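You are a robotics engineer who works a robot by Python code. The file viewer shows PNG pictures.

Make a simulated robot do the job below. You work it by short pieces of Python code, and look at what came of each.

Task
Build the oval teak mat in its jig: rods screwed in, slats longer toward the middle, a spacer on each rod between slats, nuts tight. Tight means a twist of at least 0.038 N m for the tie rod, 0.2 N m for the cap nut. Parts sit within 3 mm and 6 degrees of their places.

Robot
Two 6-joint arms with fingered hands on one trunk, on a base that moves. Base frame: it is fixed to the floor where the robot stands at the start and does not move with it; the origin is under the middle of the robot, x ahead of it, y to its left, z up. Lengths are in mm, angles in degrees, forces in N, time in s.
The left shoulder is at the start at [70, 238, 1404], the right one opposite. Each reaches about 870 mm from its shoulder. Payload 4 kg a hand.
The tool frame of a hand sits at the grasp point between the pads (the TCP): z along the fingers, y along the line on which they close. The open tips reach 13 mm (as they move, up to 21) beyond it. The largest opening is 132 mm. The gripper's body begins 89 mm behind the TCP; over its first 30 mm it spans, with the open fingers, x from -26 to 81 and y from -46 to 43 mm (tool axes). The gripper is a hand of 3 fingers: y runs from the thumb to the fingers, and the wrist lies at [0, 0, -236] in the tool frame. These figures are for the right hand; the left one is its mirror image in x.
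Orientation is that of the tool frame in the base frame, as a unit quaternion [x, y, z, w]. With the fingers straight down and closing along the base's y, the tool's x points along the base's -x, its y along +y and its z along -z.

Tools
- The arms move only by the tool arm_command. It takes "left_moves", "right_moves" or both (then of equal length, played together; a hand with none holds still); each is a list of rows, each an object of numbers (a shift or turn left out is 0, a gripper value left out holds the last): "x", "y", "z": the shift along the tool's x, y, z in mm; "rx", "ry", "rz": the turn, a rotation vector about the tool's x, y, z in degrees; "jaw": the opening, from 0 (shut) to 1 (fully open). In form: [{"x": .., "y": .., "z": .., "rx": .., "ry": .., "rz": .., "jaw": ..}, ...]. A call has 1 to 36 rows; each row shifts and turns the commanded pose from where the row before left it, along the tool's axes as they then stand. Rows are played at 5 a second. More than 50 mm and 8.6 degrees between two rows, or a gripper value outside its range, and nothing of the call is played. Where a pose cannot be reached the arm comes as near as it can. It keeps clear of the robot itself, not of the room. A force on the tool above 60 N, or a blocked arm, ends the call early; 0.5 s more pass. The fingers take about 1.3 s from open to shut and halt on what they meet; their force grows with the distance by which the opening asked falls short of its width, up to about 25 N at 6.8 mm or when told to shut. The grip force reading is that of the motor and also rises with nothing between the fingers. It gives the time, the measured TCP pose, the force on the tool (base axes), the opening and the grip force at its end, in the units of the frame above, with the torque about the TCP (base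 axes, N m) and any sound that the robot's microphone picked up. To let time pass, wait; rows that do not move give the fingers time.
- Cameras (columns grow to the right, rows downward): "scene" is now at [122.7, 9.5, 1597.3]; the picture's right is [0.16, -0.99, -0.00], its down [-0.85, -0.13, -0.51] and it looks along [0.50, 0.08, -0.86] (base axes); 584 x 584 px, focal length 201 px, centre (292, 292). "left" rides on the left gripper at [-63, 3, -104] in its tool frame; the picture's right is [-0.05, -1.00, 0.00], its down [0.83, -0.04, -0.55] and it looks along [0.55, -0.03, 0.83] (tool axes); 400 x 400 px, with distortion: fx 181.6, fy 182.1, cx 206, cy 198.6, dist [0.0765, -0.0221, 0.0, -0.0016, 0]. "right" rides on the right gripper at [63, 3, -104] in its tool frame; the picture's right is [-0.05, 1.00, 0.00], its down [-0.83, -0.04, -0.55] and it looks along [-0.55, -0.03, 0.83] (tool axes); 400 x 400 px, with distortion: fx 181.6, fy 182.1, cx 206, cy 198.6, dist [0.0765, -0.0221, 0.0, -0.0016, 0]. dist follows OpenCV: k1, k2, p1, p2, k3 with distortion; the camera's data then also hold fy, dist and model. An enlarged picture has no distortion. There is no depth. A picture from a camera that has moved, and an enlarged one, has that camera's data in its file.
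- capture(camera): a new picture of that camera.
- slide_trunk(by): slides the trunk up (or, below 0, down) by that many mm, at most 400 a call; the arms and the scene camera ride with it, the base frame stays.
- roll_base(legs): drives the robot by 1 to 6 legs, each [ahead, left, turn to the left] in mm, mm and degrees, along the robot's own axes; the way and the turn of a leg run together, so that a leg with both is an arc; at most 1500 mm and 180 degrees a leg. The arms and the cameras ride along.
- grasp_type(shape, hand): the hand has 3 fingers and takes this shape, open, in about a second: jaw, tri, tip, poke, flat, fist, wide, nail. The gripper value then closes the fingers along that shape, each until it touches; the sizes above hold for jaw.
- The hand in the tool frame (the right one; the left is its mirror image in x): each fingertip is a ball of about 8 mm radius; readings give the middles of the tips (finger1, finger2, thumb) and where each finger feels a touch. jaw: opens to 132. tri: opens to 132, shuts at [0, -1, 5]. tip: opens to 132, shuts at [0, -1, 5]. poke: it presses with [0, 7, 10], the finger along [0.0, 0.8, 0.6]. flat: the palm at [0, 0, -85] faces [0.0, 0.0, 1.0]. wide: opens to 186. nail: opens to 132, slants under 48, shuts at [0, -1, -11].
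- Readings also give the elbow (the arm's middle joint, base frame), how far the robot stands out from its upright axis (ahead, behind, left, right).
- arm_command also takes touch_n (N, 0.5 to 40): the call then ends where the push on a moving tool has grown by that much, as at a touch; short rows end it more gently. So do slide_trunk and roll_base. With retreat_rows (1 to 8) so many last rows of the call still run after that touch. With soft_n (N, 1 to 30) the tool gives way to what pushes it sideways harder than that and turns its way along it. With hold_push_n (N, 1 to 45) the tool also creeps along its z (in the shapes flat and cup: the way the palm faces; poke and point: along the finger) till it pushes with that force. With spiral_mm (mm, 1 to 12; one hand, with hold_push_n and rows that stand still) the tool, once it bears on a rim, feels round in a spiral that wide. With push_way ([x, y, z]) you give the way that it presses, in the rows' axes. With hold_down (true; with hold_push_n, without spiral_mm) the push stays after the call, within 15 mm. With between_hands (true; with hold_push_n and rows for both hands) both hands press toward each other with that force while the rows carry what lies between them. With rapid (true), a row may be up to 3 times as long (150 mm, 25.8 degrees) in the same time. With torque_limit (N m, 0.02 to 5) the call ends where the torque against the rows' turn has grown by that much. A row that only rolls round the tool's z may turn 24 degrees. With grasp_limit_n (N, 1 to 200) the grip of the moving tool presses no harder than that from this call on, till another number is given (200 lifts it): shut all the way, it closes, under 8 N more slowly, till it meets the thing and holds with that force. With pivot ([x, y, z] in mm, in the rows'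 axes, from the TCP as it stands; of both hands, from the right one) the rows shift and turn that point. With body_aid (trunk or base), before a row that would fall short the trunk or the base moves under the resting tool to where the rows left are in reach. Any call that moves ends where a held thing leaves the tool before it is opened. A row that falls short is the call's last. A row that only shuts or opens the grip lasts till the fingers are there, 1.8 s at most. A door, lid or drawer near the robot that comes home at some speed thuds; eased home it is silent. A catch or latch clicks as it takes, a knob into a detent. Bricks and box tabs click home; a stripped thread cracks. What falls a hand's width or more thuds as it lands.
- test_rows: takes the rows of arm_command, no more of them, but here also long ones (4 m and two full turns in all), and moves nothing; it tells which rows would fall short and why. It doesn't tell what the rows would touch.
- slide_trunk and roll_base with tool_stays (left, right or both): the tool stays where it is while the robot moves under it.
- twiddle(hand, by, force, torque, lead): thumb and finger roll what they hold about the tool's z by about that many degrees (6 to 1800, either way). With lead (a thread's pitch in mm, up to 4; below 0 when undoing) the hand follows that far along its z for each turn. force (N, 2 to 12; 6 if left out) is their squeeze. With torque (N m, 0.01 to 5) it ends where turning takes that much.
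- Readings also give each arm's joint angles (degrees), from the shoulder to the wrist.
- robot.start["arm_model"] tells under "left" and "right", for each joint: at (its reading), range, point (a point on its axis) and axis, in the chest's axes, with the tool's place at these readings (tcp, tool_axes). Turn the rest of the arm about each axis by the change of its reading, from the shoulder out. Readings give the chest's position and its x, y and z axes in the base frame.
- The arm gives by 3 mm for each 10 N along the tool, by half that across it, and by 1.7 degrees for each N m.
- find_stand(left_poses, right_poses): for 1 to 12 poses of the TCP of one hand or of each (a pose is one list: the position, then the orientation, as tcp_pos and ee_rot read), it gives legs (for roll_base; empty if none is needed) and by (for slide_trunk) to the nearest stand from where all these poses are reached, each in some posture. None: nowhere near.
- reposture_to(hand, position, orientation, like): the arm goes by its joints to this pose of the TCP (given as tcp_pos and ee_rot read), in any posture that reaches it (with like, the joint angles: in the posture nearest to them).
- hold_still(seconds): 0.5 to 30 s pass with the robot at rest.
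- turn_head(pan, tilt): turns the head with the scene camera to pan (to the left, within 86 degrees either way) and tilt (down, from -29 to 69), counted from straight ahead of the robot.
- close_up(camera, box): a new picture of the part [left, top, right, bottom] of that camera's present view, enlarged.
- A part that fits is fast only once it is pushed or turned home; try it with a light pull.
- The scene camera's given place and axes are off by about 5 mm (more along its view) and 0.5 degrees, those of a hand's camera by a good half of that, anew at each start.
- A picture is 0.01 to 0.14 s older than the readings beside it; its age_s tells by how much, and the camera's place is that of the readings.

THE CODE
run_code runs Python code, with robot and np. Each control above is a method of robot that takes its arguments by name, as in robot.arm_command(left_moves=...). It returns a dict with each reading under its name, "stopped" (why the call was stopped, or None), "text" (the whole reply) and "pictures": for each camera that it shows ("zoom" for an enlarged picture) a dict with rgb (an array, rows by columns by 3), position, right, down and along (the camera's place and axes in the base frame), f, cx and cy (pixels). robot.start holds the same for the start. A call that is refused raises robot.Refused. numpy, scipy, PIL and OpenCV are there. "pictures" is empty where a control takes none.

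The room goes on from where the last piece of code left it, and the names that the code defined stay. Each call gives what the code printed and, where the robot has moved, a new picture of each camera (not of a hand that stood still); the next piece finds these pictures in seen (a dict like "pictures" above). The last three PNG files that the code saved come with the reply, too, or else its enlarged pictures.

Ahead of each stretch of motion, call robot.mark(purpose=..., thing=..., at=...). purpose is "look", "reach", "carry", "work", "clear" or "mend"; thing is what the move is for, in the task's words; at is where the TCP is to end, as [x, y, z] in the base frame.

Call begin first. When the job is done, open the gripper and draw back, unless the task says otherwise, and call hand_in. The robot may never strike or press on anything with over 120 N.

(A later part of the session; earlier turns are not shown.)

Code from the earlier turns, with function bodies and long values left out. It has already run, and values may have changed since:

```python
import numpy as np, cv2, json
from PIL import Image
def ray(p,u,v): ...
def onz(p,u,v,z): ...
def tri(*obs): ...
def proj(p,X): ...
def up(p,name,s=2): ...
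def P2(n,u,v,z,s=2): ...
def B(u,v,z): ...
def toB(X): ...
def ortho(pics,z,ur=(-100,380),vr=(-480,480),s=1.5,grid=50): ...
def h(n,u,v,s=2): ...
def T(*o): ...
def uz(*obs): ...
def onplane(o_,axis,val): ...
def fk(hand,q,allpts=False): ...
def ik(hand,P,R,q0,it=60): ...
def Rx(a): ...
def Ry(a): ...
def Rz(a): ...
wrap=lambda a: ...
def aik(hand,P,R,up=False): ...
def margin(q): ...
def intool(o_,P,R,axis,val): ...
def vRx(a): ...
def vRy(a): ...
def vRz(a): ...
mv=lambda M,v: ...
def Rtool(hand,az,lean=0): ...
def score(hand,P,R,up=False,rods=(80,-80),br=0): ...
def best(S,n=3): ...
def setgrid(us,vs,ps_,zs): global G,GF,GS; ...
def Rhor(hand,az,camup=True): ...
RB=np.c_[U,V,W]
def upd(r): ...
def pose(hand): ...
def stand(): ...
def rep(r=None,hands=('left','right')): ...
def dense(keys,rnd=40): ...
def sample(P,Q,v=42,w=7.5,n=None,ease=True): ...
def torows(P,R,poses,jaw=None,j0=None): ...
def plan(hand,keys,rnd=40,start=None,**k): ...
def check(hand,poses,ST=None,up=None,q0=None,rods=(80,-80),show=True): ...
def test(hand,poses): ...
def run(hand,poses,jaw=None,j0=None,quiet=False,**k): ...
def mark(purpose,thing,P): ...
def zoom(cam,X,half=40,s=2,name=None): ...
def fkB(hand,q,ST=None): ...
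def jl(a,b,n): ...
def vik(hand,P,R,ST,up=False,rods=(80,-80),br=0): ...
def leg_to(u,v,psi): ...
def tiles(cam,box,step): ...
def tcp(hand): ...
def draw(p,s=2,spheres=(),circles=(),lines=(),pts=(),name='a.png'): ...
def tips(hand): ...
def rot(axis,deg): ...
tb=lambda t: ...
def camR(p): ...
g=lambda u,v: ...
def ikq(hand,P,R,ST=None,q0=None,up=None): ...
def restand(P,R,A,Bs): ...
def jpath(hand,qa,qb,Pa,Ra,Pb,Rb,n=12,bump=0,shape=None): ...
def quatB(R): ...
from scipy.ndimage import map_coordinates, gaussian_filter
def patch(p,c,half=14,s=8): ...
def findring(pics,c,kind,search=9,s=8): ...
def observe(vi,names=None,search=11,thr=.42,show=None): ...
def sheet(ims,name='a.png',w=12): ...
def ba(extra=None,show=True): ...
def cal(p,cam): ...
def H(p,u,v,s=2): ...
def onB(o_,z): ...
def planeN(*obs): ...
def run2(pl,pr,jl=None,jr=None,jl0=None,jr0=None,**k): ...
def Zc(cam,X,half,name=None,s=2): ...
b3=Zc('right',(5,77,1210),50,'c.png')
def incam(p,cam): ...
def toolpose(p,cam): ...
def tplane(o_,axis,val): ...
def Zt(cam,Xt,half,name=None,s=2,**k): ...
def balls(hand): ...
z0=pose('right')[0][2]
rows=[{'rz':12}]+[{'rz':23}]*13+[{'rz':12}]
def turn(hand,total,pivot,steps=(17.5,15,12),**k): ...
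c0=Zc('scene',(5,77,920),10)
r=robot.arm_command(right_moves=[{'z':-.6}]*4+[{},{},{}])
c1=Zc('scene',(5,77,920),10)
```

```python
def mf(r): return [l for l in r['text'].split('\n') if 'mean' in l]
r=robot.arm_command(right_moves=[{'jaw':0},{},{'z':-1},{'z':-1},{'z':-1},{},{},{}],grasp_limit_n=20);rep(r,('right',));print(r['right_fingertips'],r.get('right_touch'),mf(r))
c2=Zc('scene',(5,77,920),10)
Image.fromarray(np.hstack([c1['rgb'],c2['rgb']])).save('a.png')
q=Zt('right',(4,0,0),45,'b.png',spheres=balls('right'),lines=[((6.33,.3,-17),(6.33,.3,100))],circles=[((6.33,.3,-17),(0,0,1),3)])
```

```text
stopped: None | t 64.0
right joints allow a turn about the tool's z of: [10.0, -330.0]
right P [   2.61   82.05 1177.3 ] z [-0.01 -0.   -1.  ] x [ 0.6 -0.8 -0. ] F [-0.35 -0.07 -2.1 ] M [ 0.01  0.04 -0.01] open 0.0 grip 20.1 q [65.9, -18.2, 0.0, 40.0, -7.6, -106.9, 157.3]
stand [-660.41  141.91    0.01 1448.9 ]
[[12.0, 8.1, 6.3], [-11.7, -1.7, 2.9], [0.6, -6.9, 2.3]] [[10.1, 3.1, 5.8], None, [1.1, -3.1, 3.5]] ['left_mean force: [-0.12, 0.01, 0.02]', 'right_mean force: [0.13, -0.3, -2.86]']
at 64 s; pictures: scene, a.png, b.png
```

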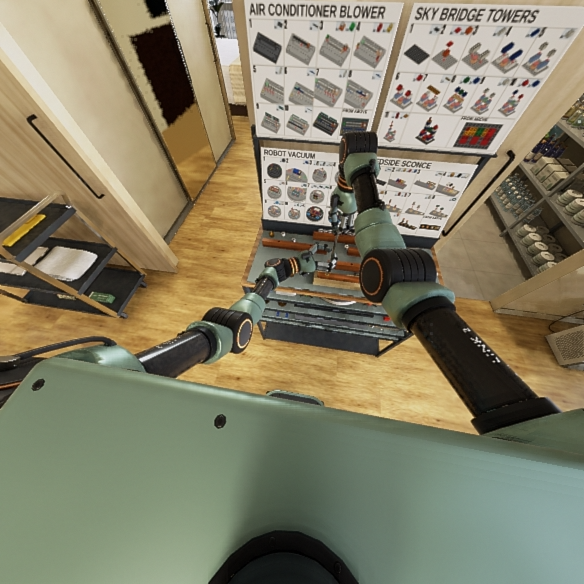

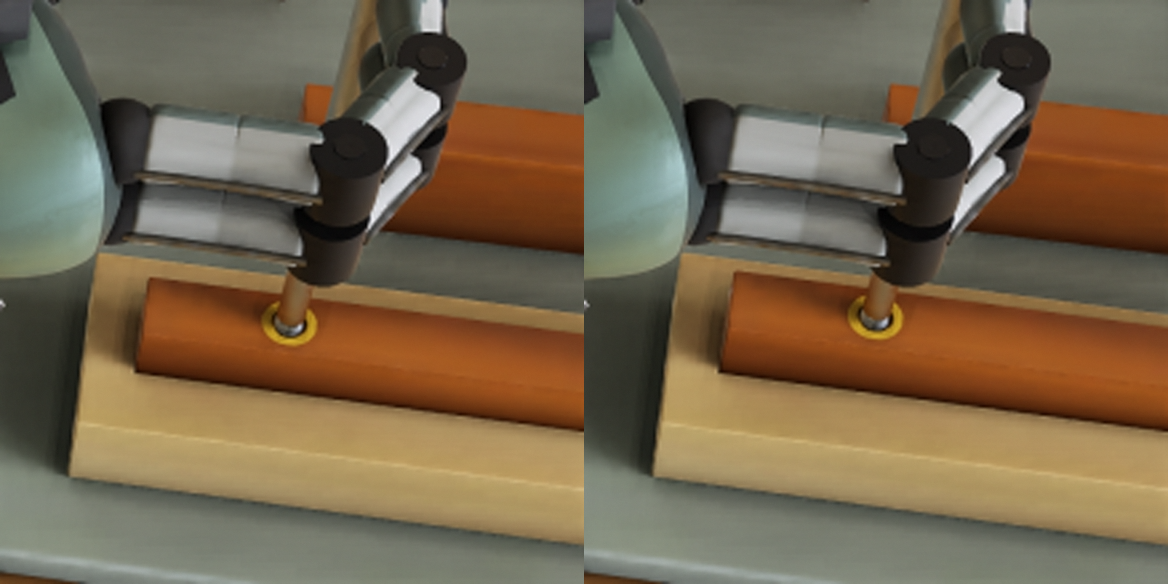

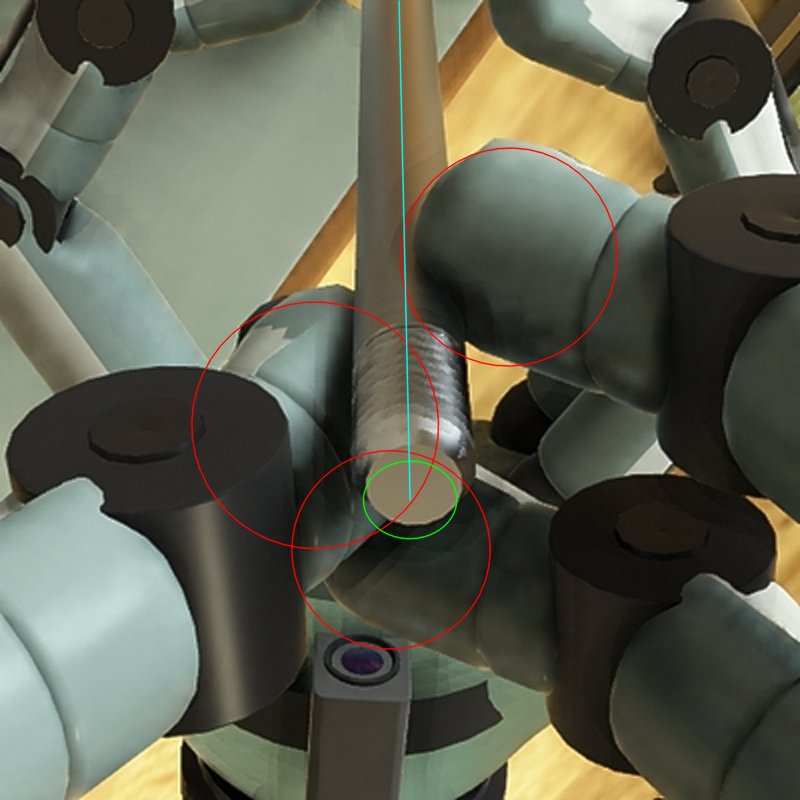

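```python
mark('work','tie rod',pose('right')[0]-[0,0,3.5])
P,R=pose('right');piv=np.array([6.35,.2,0])
def spin(P,R,piv,total,step=17,dz=0):
    n=int(np.ceil(abs(total)/step))+1;w=np.ones(n);w[0]=w[-1]=.5;t=np.cumsum(w)/w.sum();X=P+R@piv
    return [(X+R[:,2]*dz*a-R@Rz(total*a)@piv,R@Rz(total*a)) for a in t]
r=robot.arm_command(right_moves=[{'z':1.3},{'z':1.3},{'z':1.2},{'jaw':22/132}]);upd(r);print(r.get('right_touch'))
q=Zt('right',(4,0,0),45,'b.png',spheres=balls('right'),lines=[((6.33,.3,-17),(6.33,.3,100))],circles=[((6.33,.3,-17),(0,0,1),3)])
c3=Zc('scene',(5,77,920),10);Image.fromarray(np.hstack([c2['rgb'],c3['rgb']])).save('a.png')
# left hand's way to its stand-by pose
Pl,Rl=pose('left');qa=ikq('left',Pl-70*Rl[:,2]+[0,0,5],Rl);qb=np.array([38,12,0,85,15,-95,160.]);print(qa,fkB('left',qb))
```

```text
None
[ 20.67  -4.99   0.    56.95  92.98 -57.87 165.54] (array([  17.26,  445.22, 1162.11]), array([[-0.31, -0.82,  0.47],
       [-0.94,  0.33, -0.05],
       [-0.11, -0.46, -0.88]]))
at 66 s; pictures: scene, right, left, b.png, a.png
```

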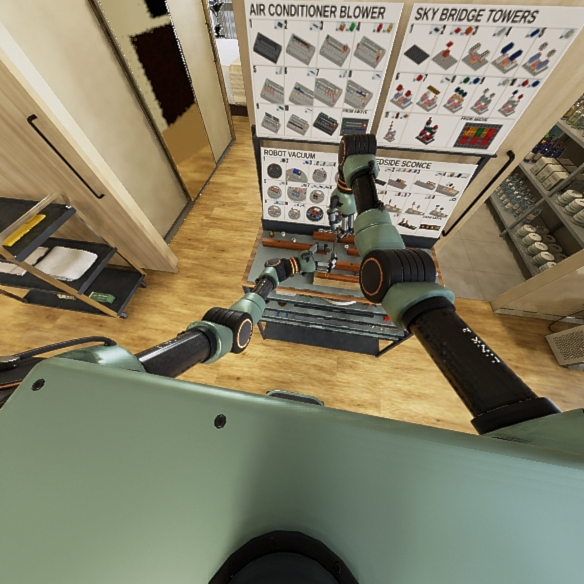

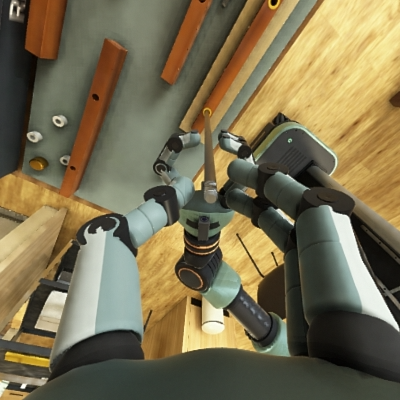

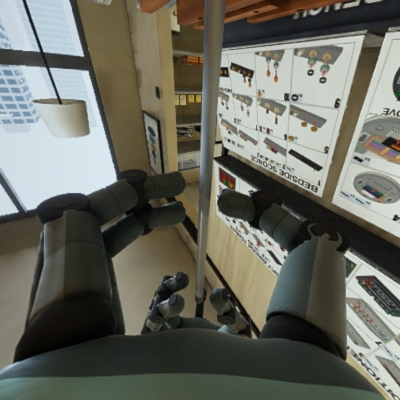

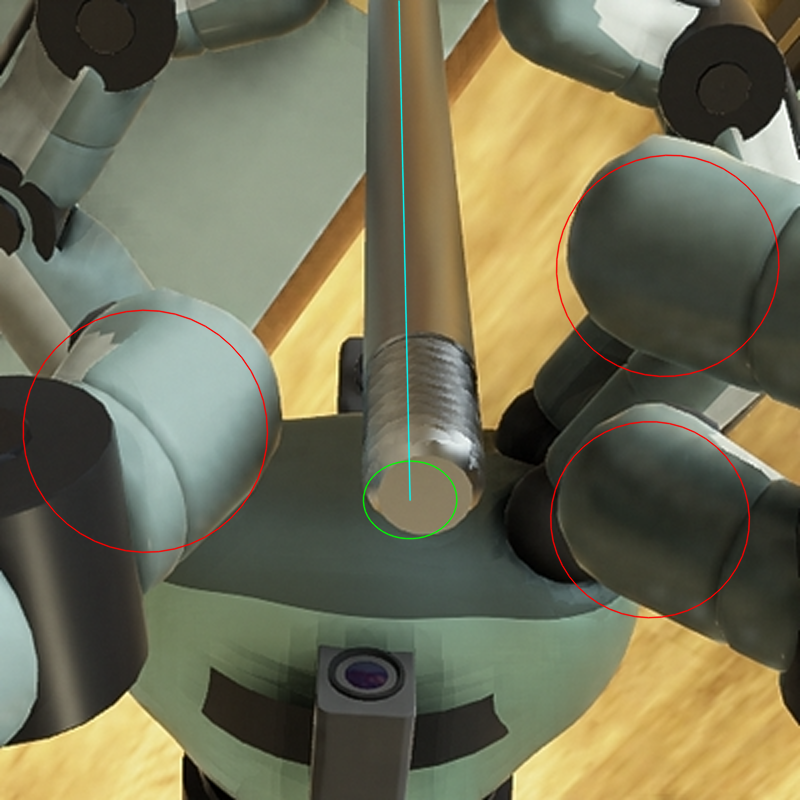

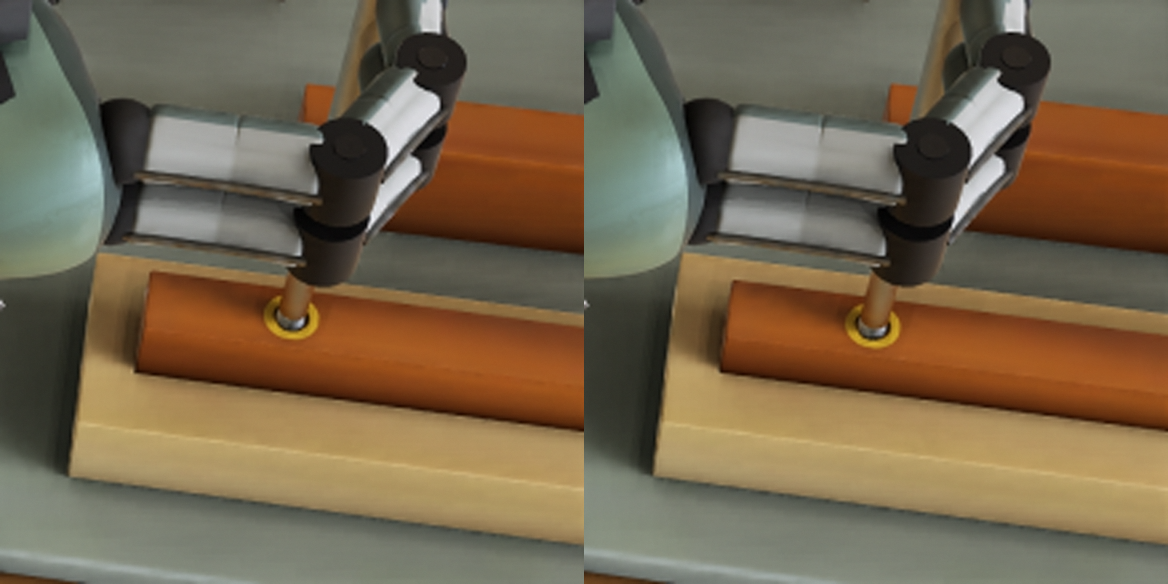

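```python
qb=np.array([46,14,0,86,15,-100,160.]);Pb,Rb_=fkB('left',qb);print(Pb,Rb_[:,2])
Pa=Pl-70*Rl[:,2]+[0,0,5]
pl_=plan('left',[(Pa,Rl)]+jpath('left',qa,qb,Pa,Rl,Pb,Rb_,n=8),v=40,rnd=25);o=check('left',pl_,rods=(77,));print(o[:,:3].round().tolist())
P,R=pose('right');pr_=spin(P,R,piv,-322,dz=0)
run2(pl_,pr_,test=True)
```

```text
[  32.54  464.71 1246.41] [ 0.53 -0.02 -0.85]
left 18 rows; min margin 5.6 (row 0) clearance 55, max jump 11; end q [  46.   14.    0.   86.   15. -100.  160.]
[[-3.0, 87.0, 1063.0], [-23.0, 120.0, 1066.0], [-26.0, 137.0, 1075.0], [-22.0, 144.0, 1083.0], [-18.0, 155.0, 1089.0], [-14.0, 167.0, 1096.0], [-9.0, 182.0, 1101.0], [-3.0, 200.0, 1107.0], [4.0, 221.0, 1115.0], [10.0, 245.0, 1123.0], [17.0, 271.0, 1133.0], [24.0, 301.0, 1145.0], [30.0, 332.0, 1161.0], [34.0, 366.0, 1179.0], [36.0, 399.0, 1199.0], [35.0, 430.0, 1221.0], [33.0, 454.0, 1238.0], [33.0, 465.0, 1246.0]]
every row is in reach
left fingertips at the last pose, as now bent (base frame): [[289.0, 436.0, 1247.0], [291.0, 412.0, 1243.0], [321.0, 423.0, 1266.0]]
right fingertips at the last pose, as now bent (base frame): [[413.0, 43.0, 1168.0], [405.0, 65.0, 1168.0], [445.0, 68.0, 1168.0]]
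at 66 s; pictures: scene
```

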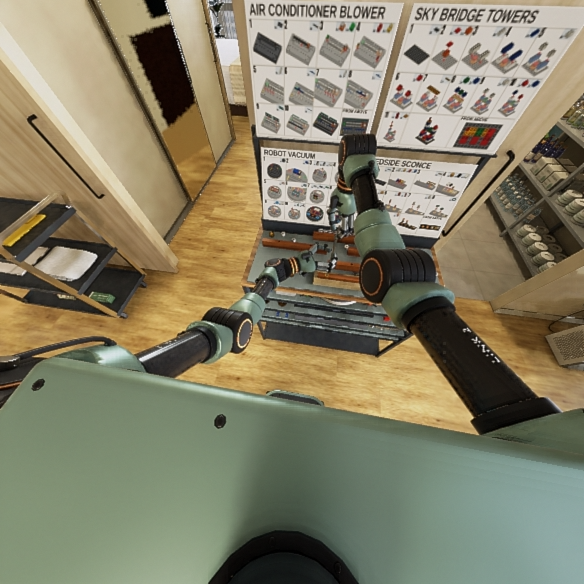

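```python
mark('work','tie rod',pr_[-1][0])
r=run2(pl_,pr_)
q=Zt('right',(4,0,0),45,'b.png',spheres=balls('right'),lines=[((6.33,1.1,-17),(6.33,1.1,100))],circles=[((6.33,1.1,-17),(0,0,1),3)])
```

```text
stopped: None | t 71.7
left joints allow a turn about the tool's z of: [330.0, -10.0] right joints allow a turn about the tool's z of: [330.0, 0.0]
left P [  32.77  465.01 1244.6 ] z [ 0.53 -0.03 -0.84] x [-0.29 -0.94 -0.16] F [ 0.82  0.43 -1.4 ] M [-0.02 -0.01 -0.03] open 18.4 grip 0.0 q [45.6, 15.1, 0.0, 87.1, 16.4, -100.3, 160.1]
right P [   6.8    82.31 1172.8 ] z [-0.01 -0.   -1.  ] x [-0.02 -1.    0.  ] F [ 0.33 -0.24  0.1 ] M [-0.01  0.04  0.02] open 21.8 grip 0.0 q [67.7, -18.1, 0.0, 36.0, -7.2, -104.6, -164.0]
stand [-660.41  141.91    0.01 1449.3 ]
at 72 s; pictures: scene, right, left, b.png
```

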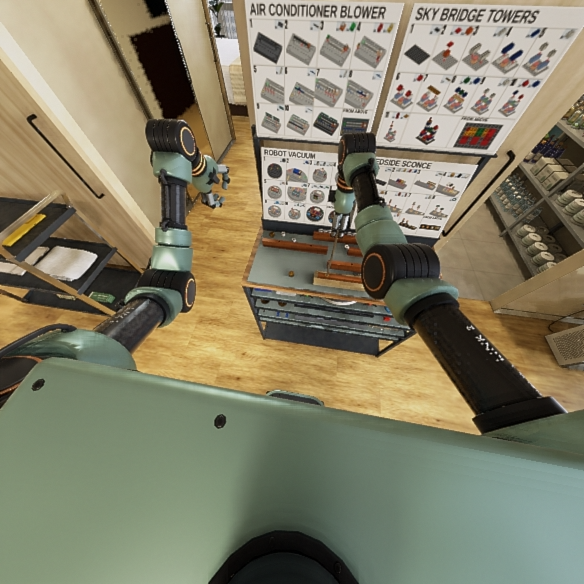

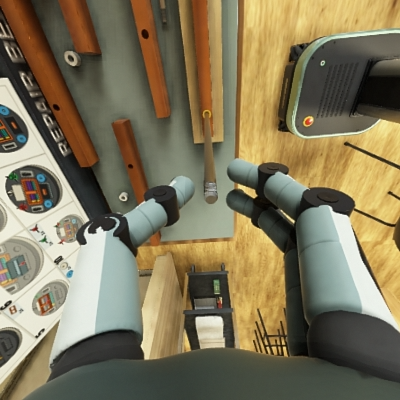

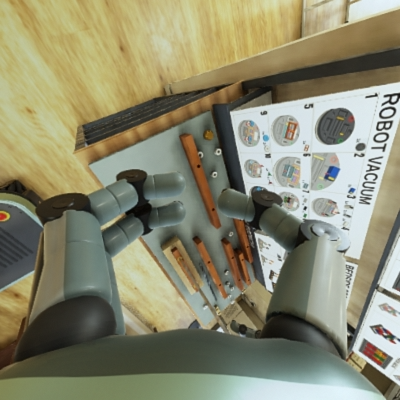

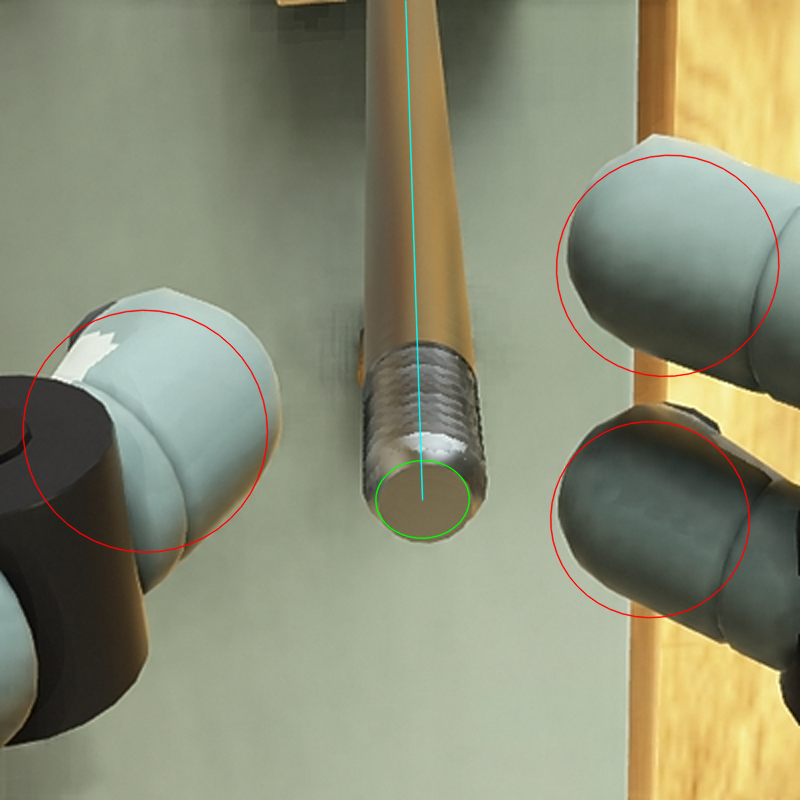

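```python
def stroke(hand,piv,total=322,grip=16,tq=.06,push=2):
    r=robot.arm_command(**{hand+'_moves':[{'jaw':0}]},grasp_limit_n=grip);upd(r);print('shut',r[hand+'_grasp_force'],r.get(hand+'_touch'))
    r=turn(hand,total,piv,steps=(17.5,),hold_push_n=push,torque_limit=tq);rep(r,(hand,));print(r.get(hand+'_touch'));return r
mark('work','tie rod',pose('right')[0])
r=stroke('right',piv)
q=Zt('right',(4,0,0),45,'b.png',spheres=balls('right'),lines=[((6.33,1.1,-17),(6.33,1.1,100))],circles=[((6.33,1.1,-17),(0,0,1),3)])
c4=Zc('scene',(5,77,920),10);Image.fromarray(np.hstack([c3['rgb'],c4['rgb']])).save('a.png')
```

```text
shut 15.9 [[8.6, 6.5, 5.7], None, [2.2, -0.4, 4.3]]
stopped: None | t 77.4
right joints allow a turn about the tool's z of: [10.0, -330.0]
right P [   2.29   83.68 1170.8 ] z [-0.   -0.01 -1.  ] x [ 0.61 -0.8   0.  ] F [-0.35  0.46  1.5 ] M [0.01 0.01 0.  ] open 0.0 grip 16.2 q [65.8, -18.2, 0.0, 39.0, -7.9, -105.9, 157.3]
stand [-660.31  141.88    0.01 1450.1 ]
[[9.2, 5.4, 4.1], None, [2.0, -1.5, 3.1]]
at 77 s; pictures: scene, right, b.png, a.png
```

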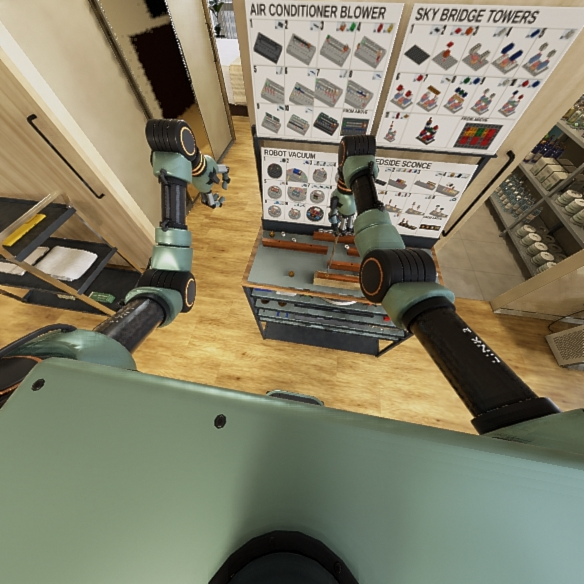

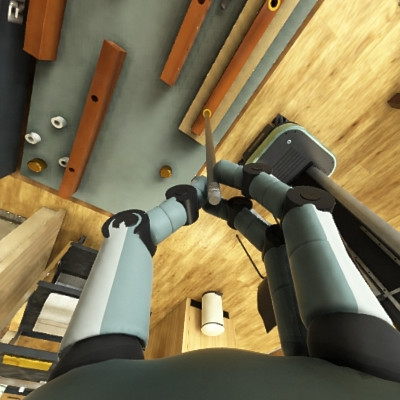

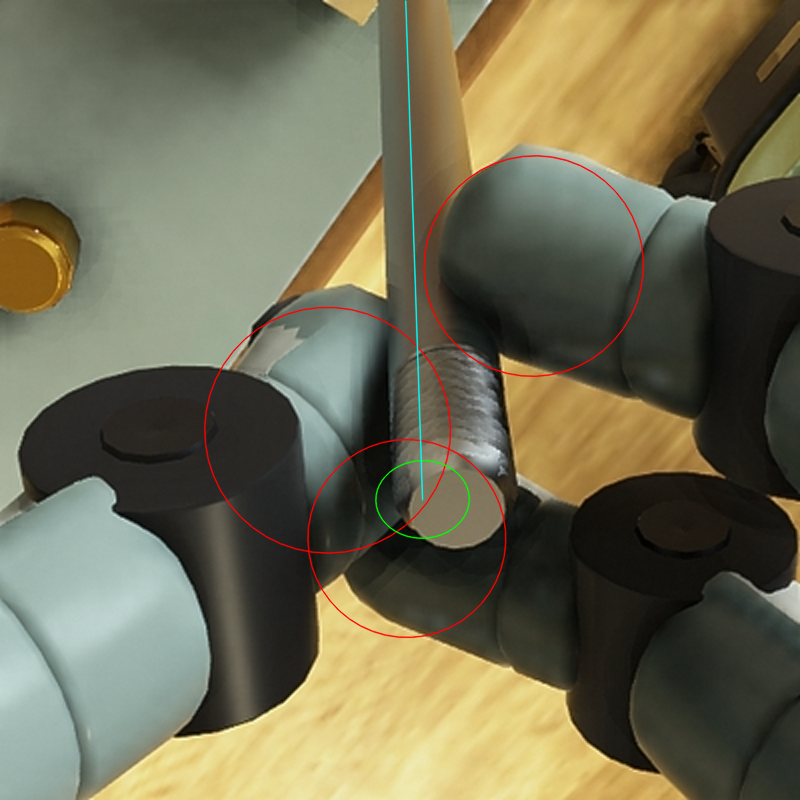

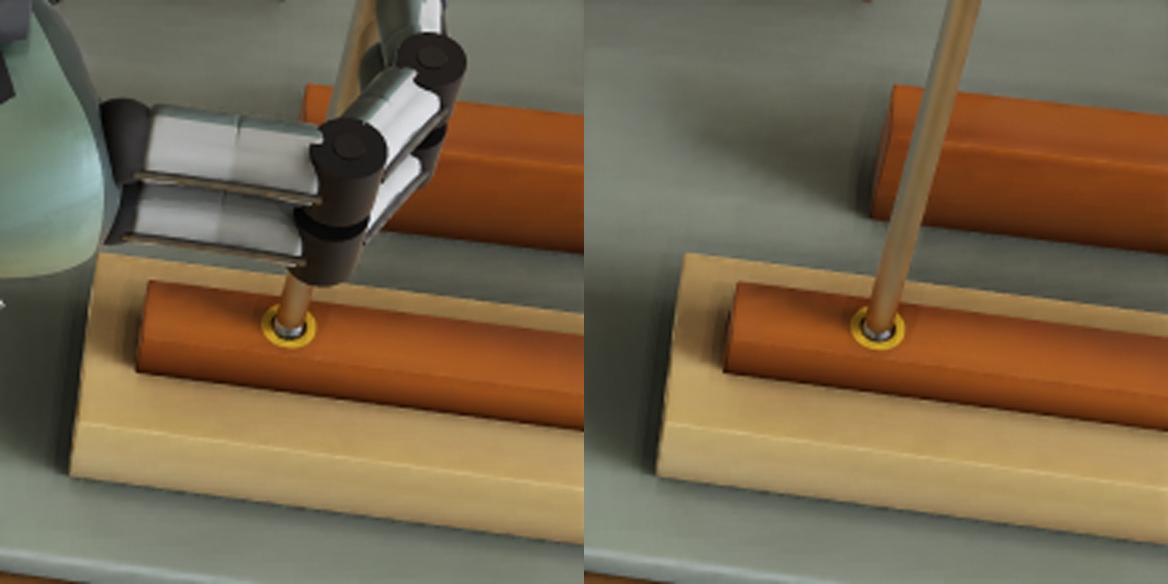

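```python
def windback(hand,piv,total=-322,op=22):
    P,R=pose(hand);rows=[{'jaw':op/132}]+torows(P,R,spin(P,R,piv,total))
    r=robot.arm_command(**{hand+'_moves':rows});upd(r);return r
for i in range(2):
    mark('work','tie rod',pose('right')[0])
    r=windback('right',piv)
    if r['stopped']: print(r['stopped']);break
    q=Zt('right',(4,0,0),45,'b%d.png'%i,s=1,spheres=balls('right'),lines=[((6.33,1.1,-17),(6.33,1.1,100))],circles=[((6.33,1.1,-17),(0,0,1),3)])
    r=stroke('right',piv)
    if r['stopped'] or not r.get('right_touch'): break
c5=Zc('scene',(5,77,920),10);Image.fromarray(np.hstack([c4['rgb'],c5['rgb']])).save('a.png')
```

```text
shut 15.8 [[8.9, 4.3, 5.9], None, [3.3, -2.6, 3.9]]
stopped: None | t 88.7
right joints allow a turn about the tool's z of: [10.0, -330.0]
right P [   3.25   83.94 1166.9 ] z [ 0. -0. -1.] x [ 0.6 -0.8  0. ] F [0.02 0.32 1.9 ] M [-0.06 -0.01 -0.01] open 0.0 grip 10.9 q [65.1, -18.3, 0.0, 39.6, -8.0, -105.4, 157.4]
stand [-660.41  141.91    0.11 1449.4 ]
[[10.6, 3.2, 5.7], None, [2.6, -1.6, 2.4]]
shut 7.3 [[8.4, 5.0, 5.6], None, [2.9, -2.3, 3.4]]
stopped: None | t 100.6
right joints allow a turn about the tool's z of: [10.0, -330.0]
right P [   2.79   81.97 1164.6 ] z [-0.01 -0.   -1.  ] x [ 0.6 -0.8 -0. ] F [-0.39  0.91  0.6 ] M [ 0.02 -0.01  0.02] open 0.1 grip 7.4 q [65.7, -18.1, 0.0, 38.1, -7.6, -104.8, 157.5]
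stand [-660.41  141.91    0.01 1450.1 ]
[[9.1, 4.4, 5.3], None, [2.6, -1.8, 4.3]]
at 101 s; pictures: scene, right, b0.png, b1.png, a.png
```

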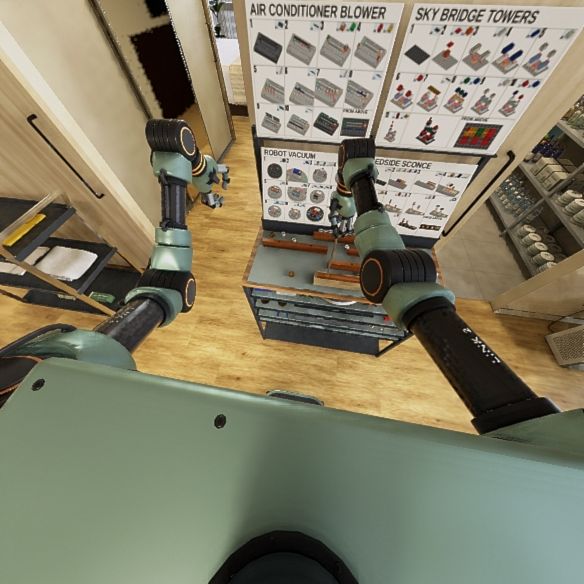

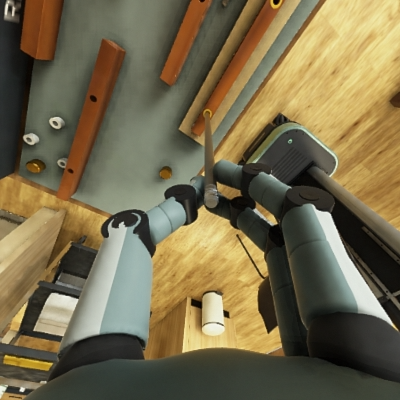

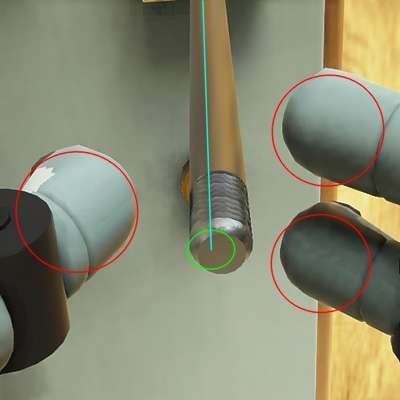

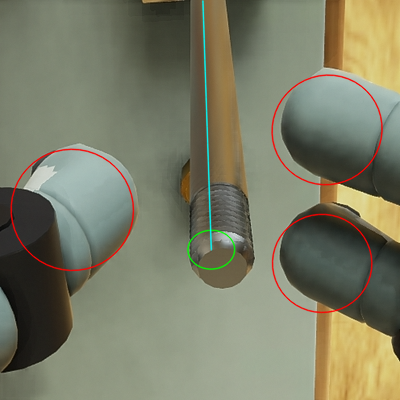

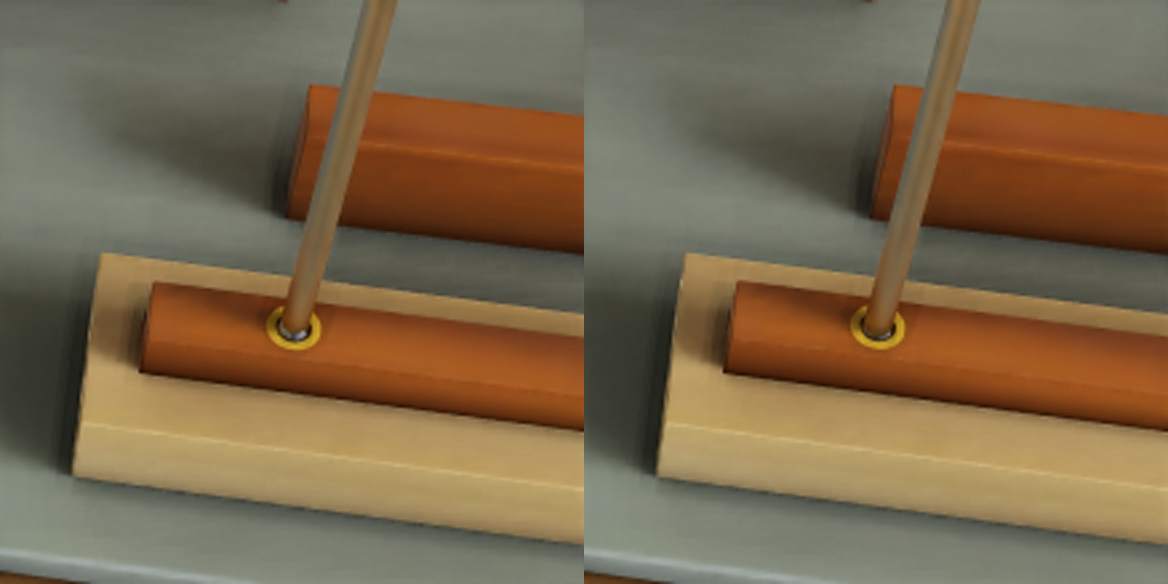

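```python
def avgF(hand,n=25):
    F=[]
    for i in range(n):
        r=robot.capture(camera=hand)
        if hand+'_moment' not in r: print(r.keys());return
        F.append(np.r_[RB.T@np.array(r[hand+'_force']),RB.T@np.array(r[hand+'_moment'])])
    F=np.array(F);print('clock',r.get('clock'),'F,M mean',F.mean(0).round(3).tolist(),'sd',F.std(0).round(3).tolist());return F.mean(0)
avgF('right')
d1=Zc('left',(5,77,1180),20,'a.png');d2=Zc('scene',(5,77,1175),20,'b.png')
```

```text
dict_keys(['stopped', 'text', 'taken', 'pictures'])
at 101 s; pictures: a.png, b.png
```

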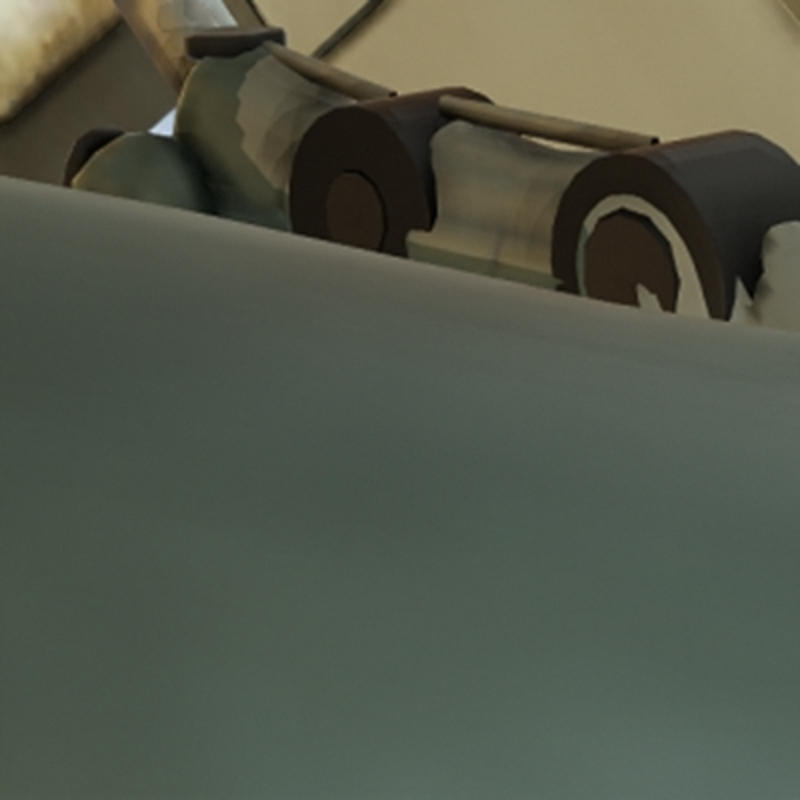

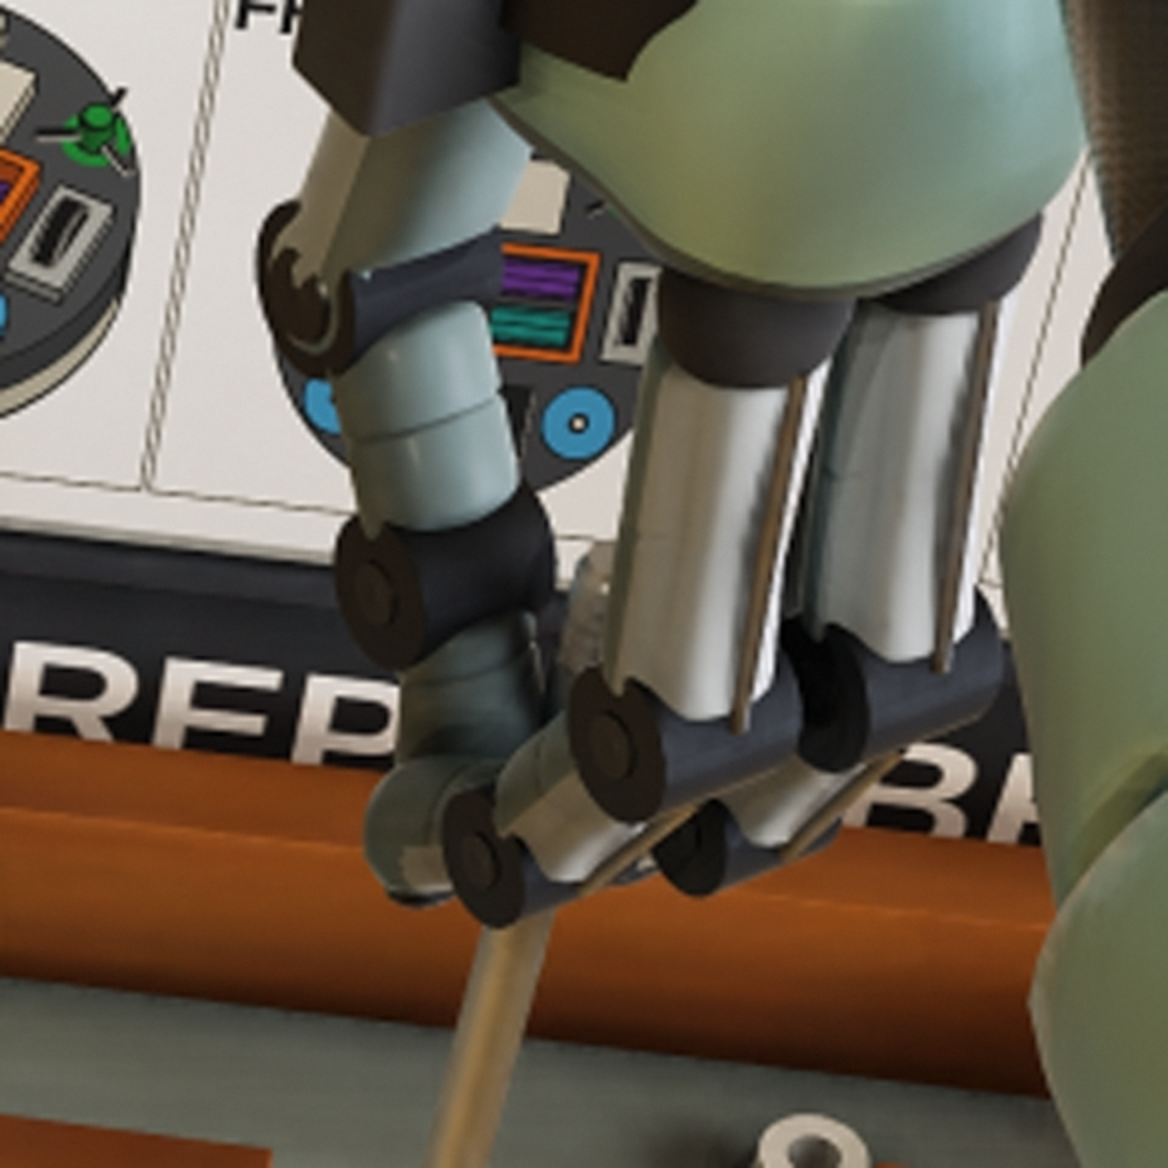

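```python
def stroke(hand,piv,total=322,grip=17,tq=.06,lead=1.25):
    for k in range(2):
        r=robot.arm_command(**{hand+'_moves':[{'jaw':0}]},grasp_limit_n=grip+k);upd(r);print('shut',r[hand+'_grasp_force'],r.get(hand+'_touch'))
        if r[hand+'_grasp_force']>.75*grip: break
    P,R=pose(hand)
    r=robot.arm_command(**{hand+'_moves':torows(P,R,spin(P,R,piv,total,dz=lead*total/360))},torque_limit=tq);rep(r,(hand,));print(r.get(hand+'_touch'));return r
mark('work','tie rod',pose('right')[0])
r=windback('right',piv)
q=Zt('right',(4,0,0),45,'b0.png',s=1,lines=[((6.33,1.1,-17),(6.33,1.1,100))],circles=[((6.33,1.1,-17),(0,0,1),3)]);print(pose('right')[0])
r=stroke('right',piv)
q=Zt('right',(4,0,0),45,'b1.png',s=1,lines=[((6.33,1.1,-17),(6.33,1.1,100))],circles=[((6.33,1.1,-17),(0,0,1),3)])
c6=Zc('scene',(5,77,920),10);Image.fromarray(np.hstack([c5['rgb'],c6['rgb']])).save('a.png')
```

```text
[   8.01   83.45 1163.8 ]
shut 16.9 [[8.7, 2.8, 5.7], None, [2.3, -3.5, 2.3]]
stopped: None | t 112.3
right joints allow a turn about the tool's z of: [10.0, -330.0]
right P [   3.81   82.1  1162.7 ] z [-0.01  0.   -1.  ] x [ 0.6  -0.8  -0.01] F [-0.78 -0.87  0.5 ] M [-0.01 -0.04 -0.01] open 0.0 grip 8.1 q [65.6, -17.9, 0.0, 37.9, -7.3, -104.7, 157.7]
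stand [-660.41  141.91    0.01 1450.1 ]
None
at 112 s; pictures: scene, b0.png, b1.png, a.png
```

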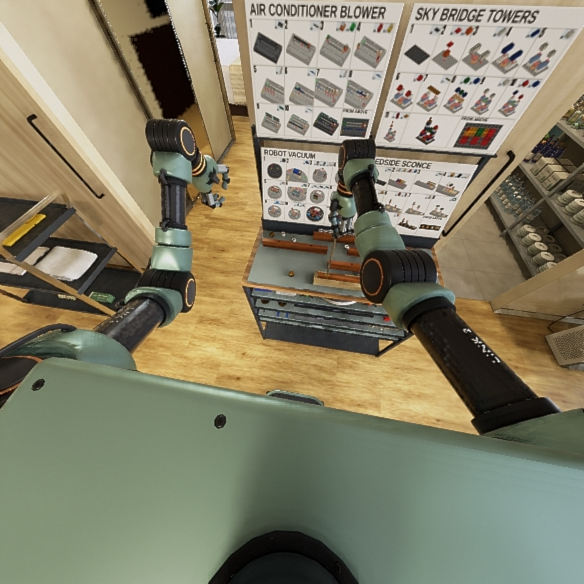

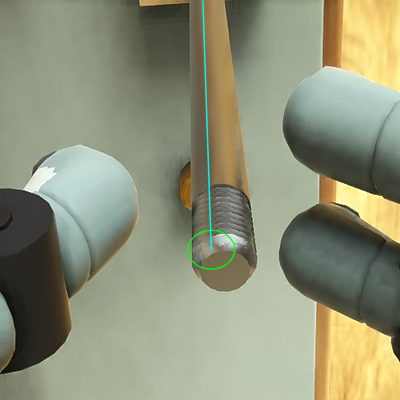

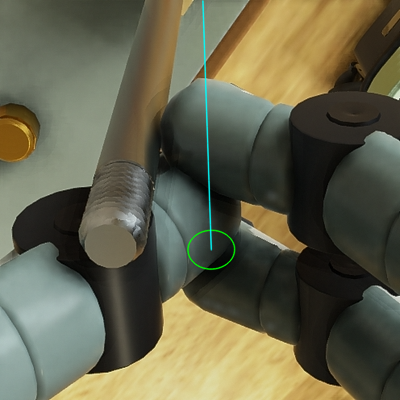

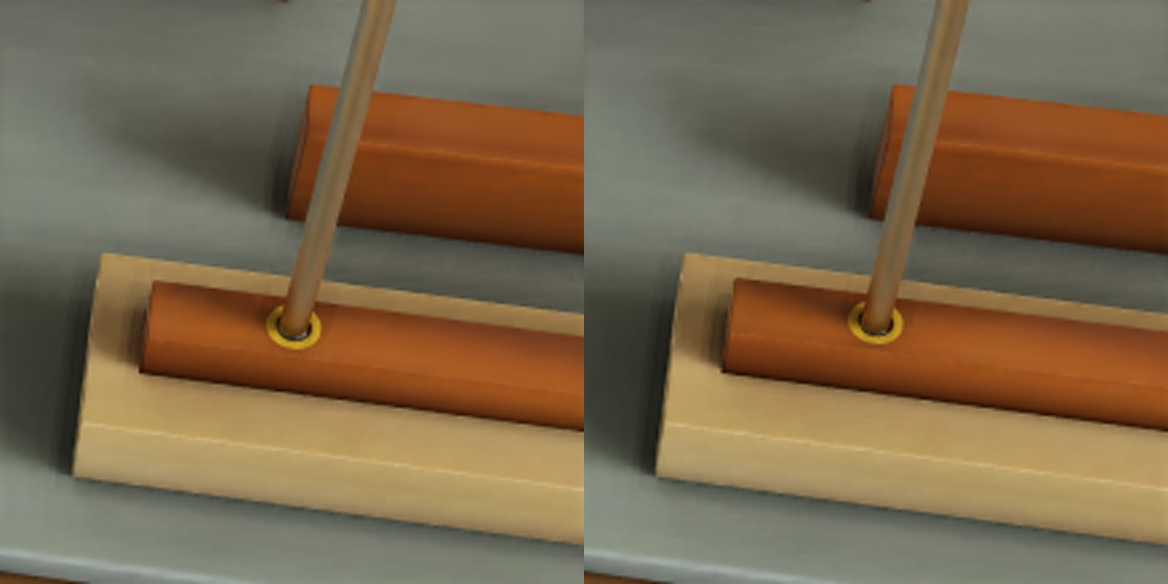

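```python
mark('mend','tie rod',pose('right')[0])
r=robot.arm_command(right_moves=[{'jaw':26/132}]);rep(r,('right',))
q=Zt('right',(4,0,0),45,'b1.png',s=2,lines=[((6.33,1.1,-17),(6.33,1.1,100))],circles=[((6.33,1.1,-17),(0,0,1),3)])
c7=Zc('scene',(5,77,920),10);Image.fromarray(np.hstack([c6['rgb'],c7['rgb']])).save('a.png')
q2=Zt('right',(6,0,250),15,'c.png',s=2,lines=[((6.33,1.1,100),(6.33,1.1,248))],circles=[((6.33,1.1,248),(0,0,1),7.6)])
```

```text
stopped: None | t 113.4
right joints allow a turn about the tool's z of: [10.0, -330.0]
right P [   4.17   81.64 1162.9 ] z [-0.01  0.   -1.  ] x [ 0.6  -0.8  -0.01] F [-0.86  1.09  0.5 ] M [ 0.01 -0.02  0.  ] open 26.4 grip 0.1 q [65.6, -17.9, 0.0, 38.0, -7.3, -104.7, 157.5]
stand [-660.31  141.88    0.01 1450.1 ]
at 114 s; pictures: scene, right, b1.png, a.png, c.png
```

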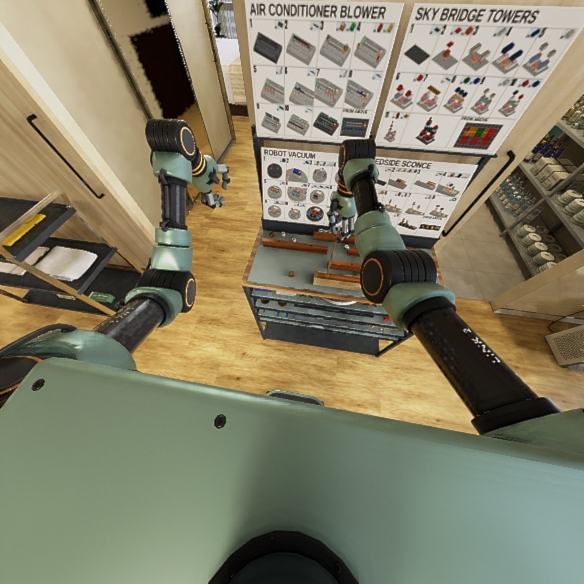

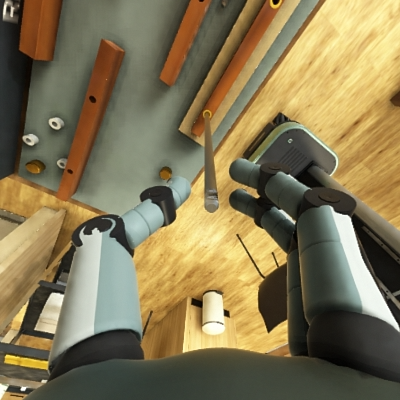

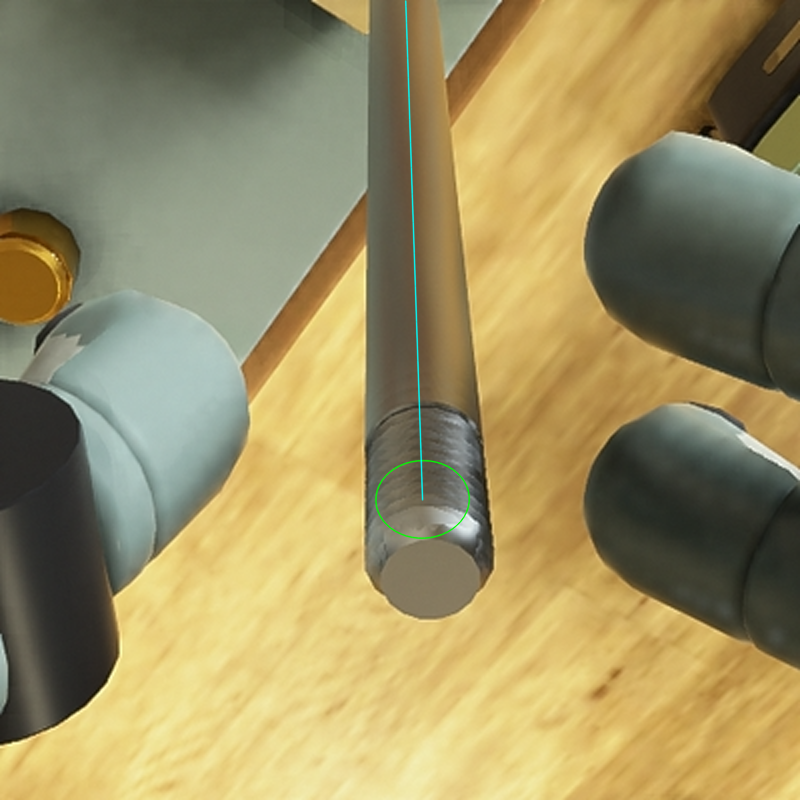

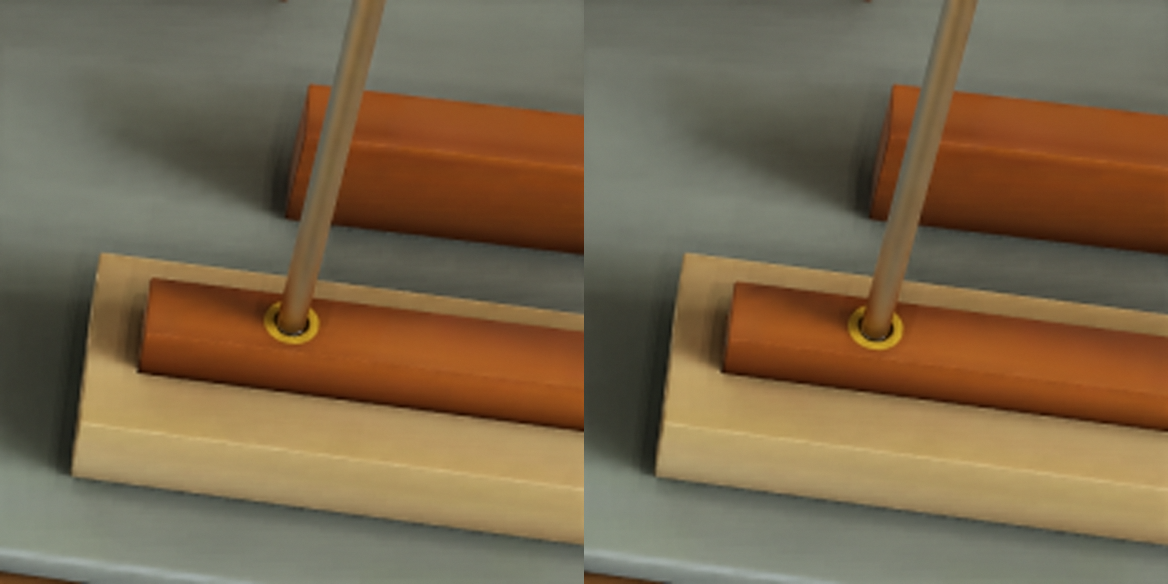

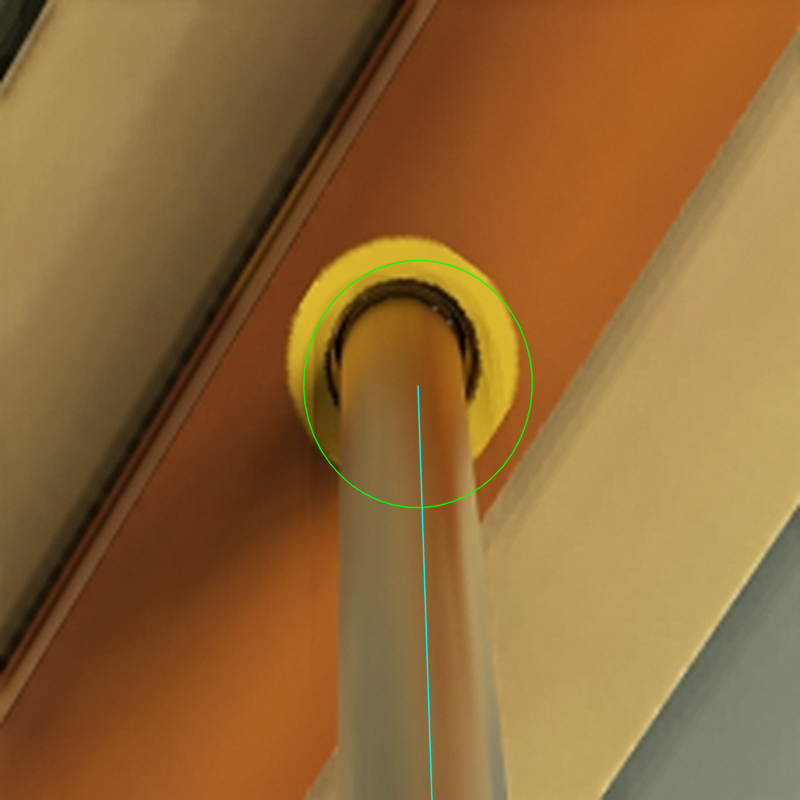

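```python
from scipy.optimize import minimize
def gradmag(p,sig=1.):
    im=p['rgb'].astype(float);g=[np.gradient(gaussian_filter(im[...,c],sig)) for c in range(3)]
    return np.array([a[1] for a in g]),np.array([a[0] for a in g])
def edge_score(p,G_,X,Tn):
    """mean edge strength across a 3D curve with points X and tangents Tn"""
    q=np.atleast_2d(proj(p,X));t=np.atleast_2d(proj(p,X+Tn*.05))-q;t/=np.linalg.norm(t,axis=1)[:,None]
    n=p['rgb'].shape[0];ok=((q>1)&(q<n-2)).all(1)
    s=sum((map_coordinates(G_[0][c],[q[:,1],q[:,0]],order=1)*t[:,1]-map_coordinates(G_[1][c],[q[:,1],q[:,0]],order=1)*t[:,0])**2 for c in range(3))**.25
    return (s*ok).sum()
def rodcurves(p,top,dn,s0=2,s1=40,r=4.,rt=3.):
    w=top-p['position'];w=w-dn*(w@dn);D=np.linalg.norm(w);w/=D;n=np.cross(dn,w)
    s=np.linspace(s0,s1,30)[:,None];al=np.arcsin(r/D)
    X=[top+s*dn+r*(sg*np.cos(al)*n-np.sin(al)*w) for sg in (1,-1)];Tn=[np.tile(dn,(30,1))]*2
    t=np.linspace(0,2*np.pi,30,endpoint=False)[:,None];X.append(top+rt*(np.cos(t)*w+np.sin(t)*n));Tn.append(-np.sin(t)*w+np.cos(t)*n)
    return np.vstack(X),np.vstack(Tn)
def fitrod(p,top0,dn,name=None,s1=40):
    x=np.array(top0,float);dn=np.array(dn,float)
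    for sig in (3,1.):
        G_=gradmag(p,sig);f=lambda x:-edge_score(p,G_,*rodcurves(p,x,dn,s1=s1))
        best_=min((minimize(f,x+d,method='Nelder-Mead',options=dict(initial_simplex=x+d+np.vstack([np.zeros(3),np.eye(3)*.5]),xatol=.02,fatol=.01)) for d in [(x-p['position'])*k for k in (-.03,0,.03)]),key=lambda r:r.fun);x=best_.x
    if name: draw(p,2,pts=list(rodcurves(p,x,dn,s1=s1)[0]),name=name)
    return x
x=fitrod(q,tplane(H(q,431,579),2,-24),(0,0,1),'a.png');print(x,'top z',pose('right')[0][2]-x[2],toolpose(q,'right')[0][2]-x[2])
import glob,os
fs=sorted(glob.glob('*_zoom.png'));print(len(fs),fs[-3:],os.getcwd())
x3=fitrod(incam(b3,'right'),(-.6,-2.3,33.6),(0,0,1),'b.png');print(x3,1224.6-x3[2])
```

```text
[  5.95   1.32 -25.12] top z 1188.0167071929216 1189.0378502242854
0 [] /workdir/runs/start0
[-12.54  -2.36  63.88] 1160.7206534568463
at 114 s; pictures: a.png, b.png
```

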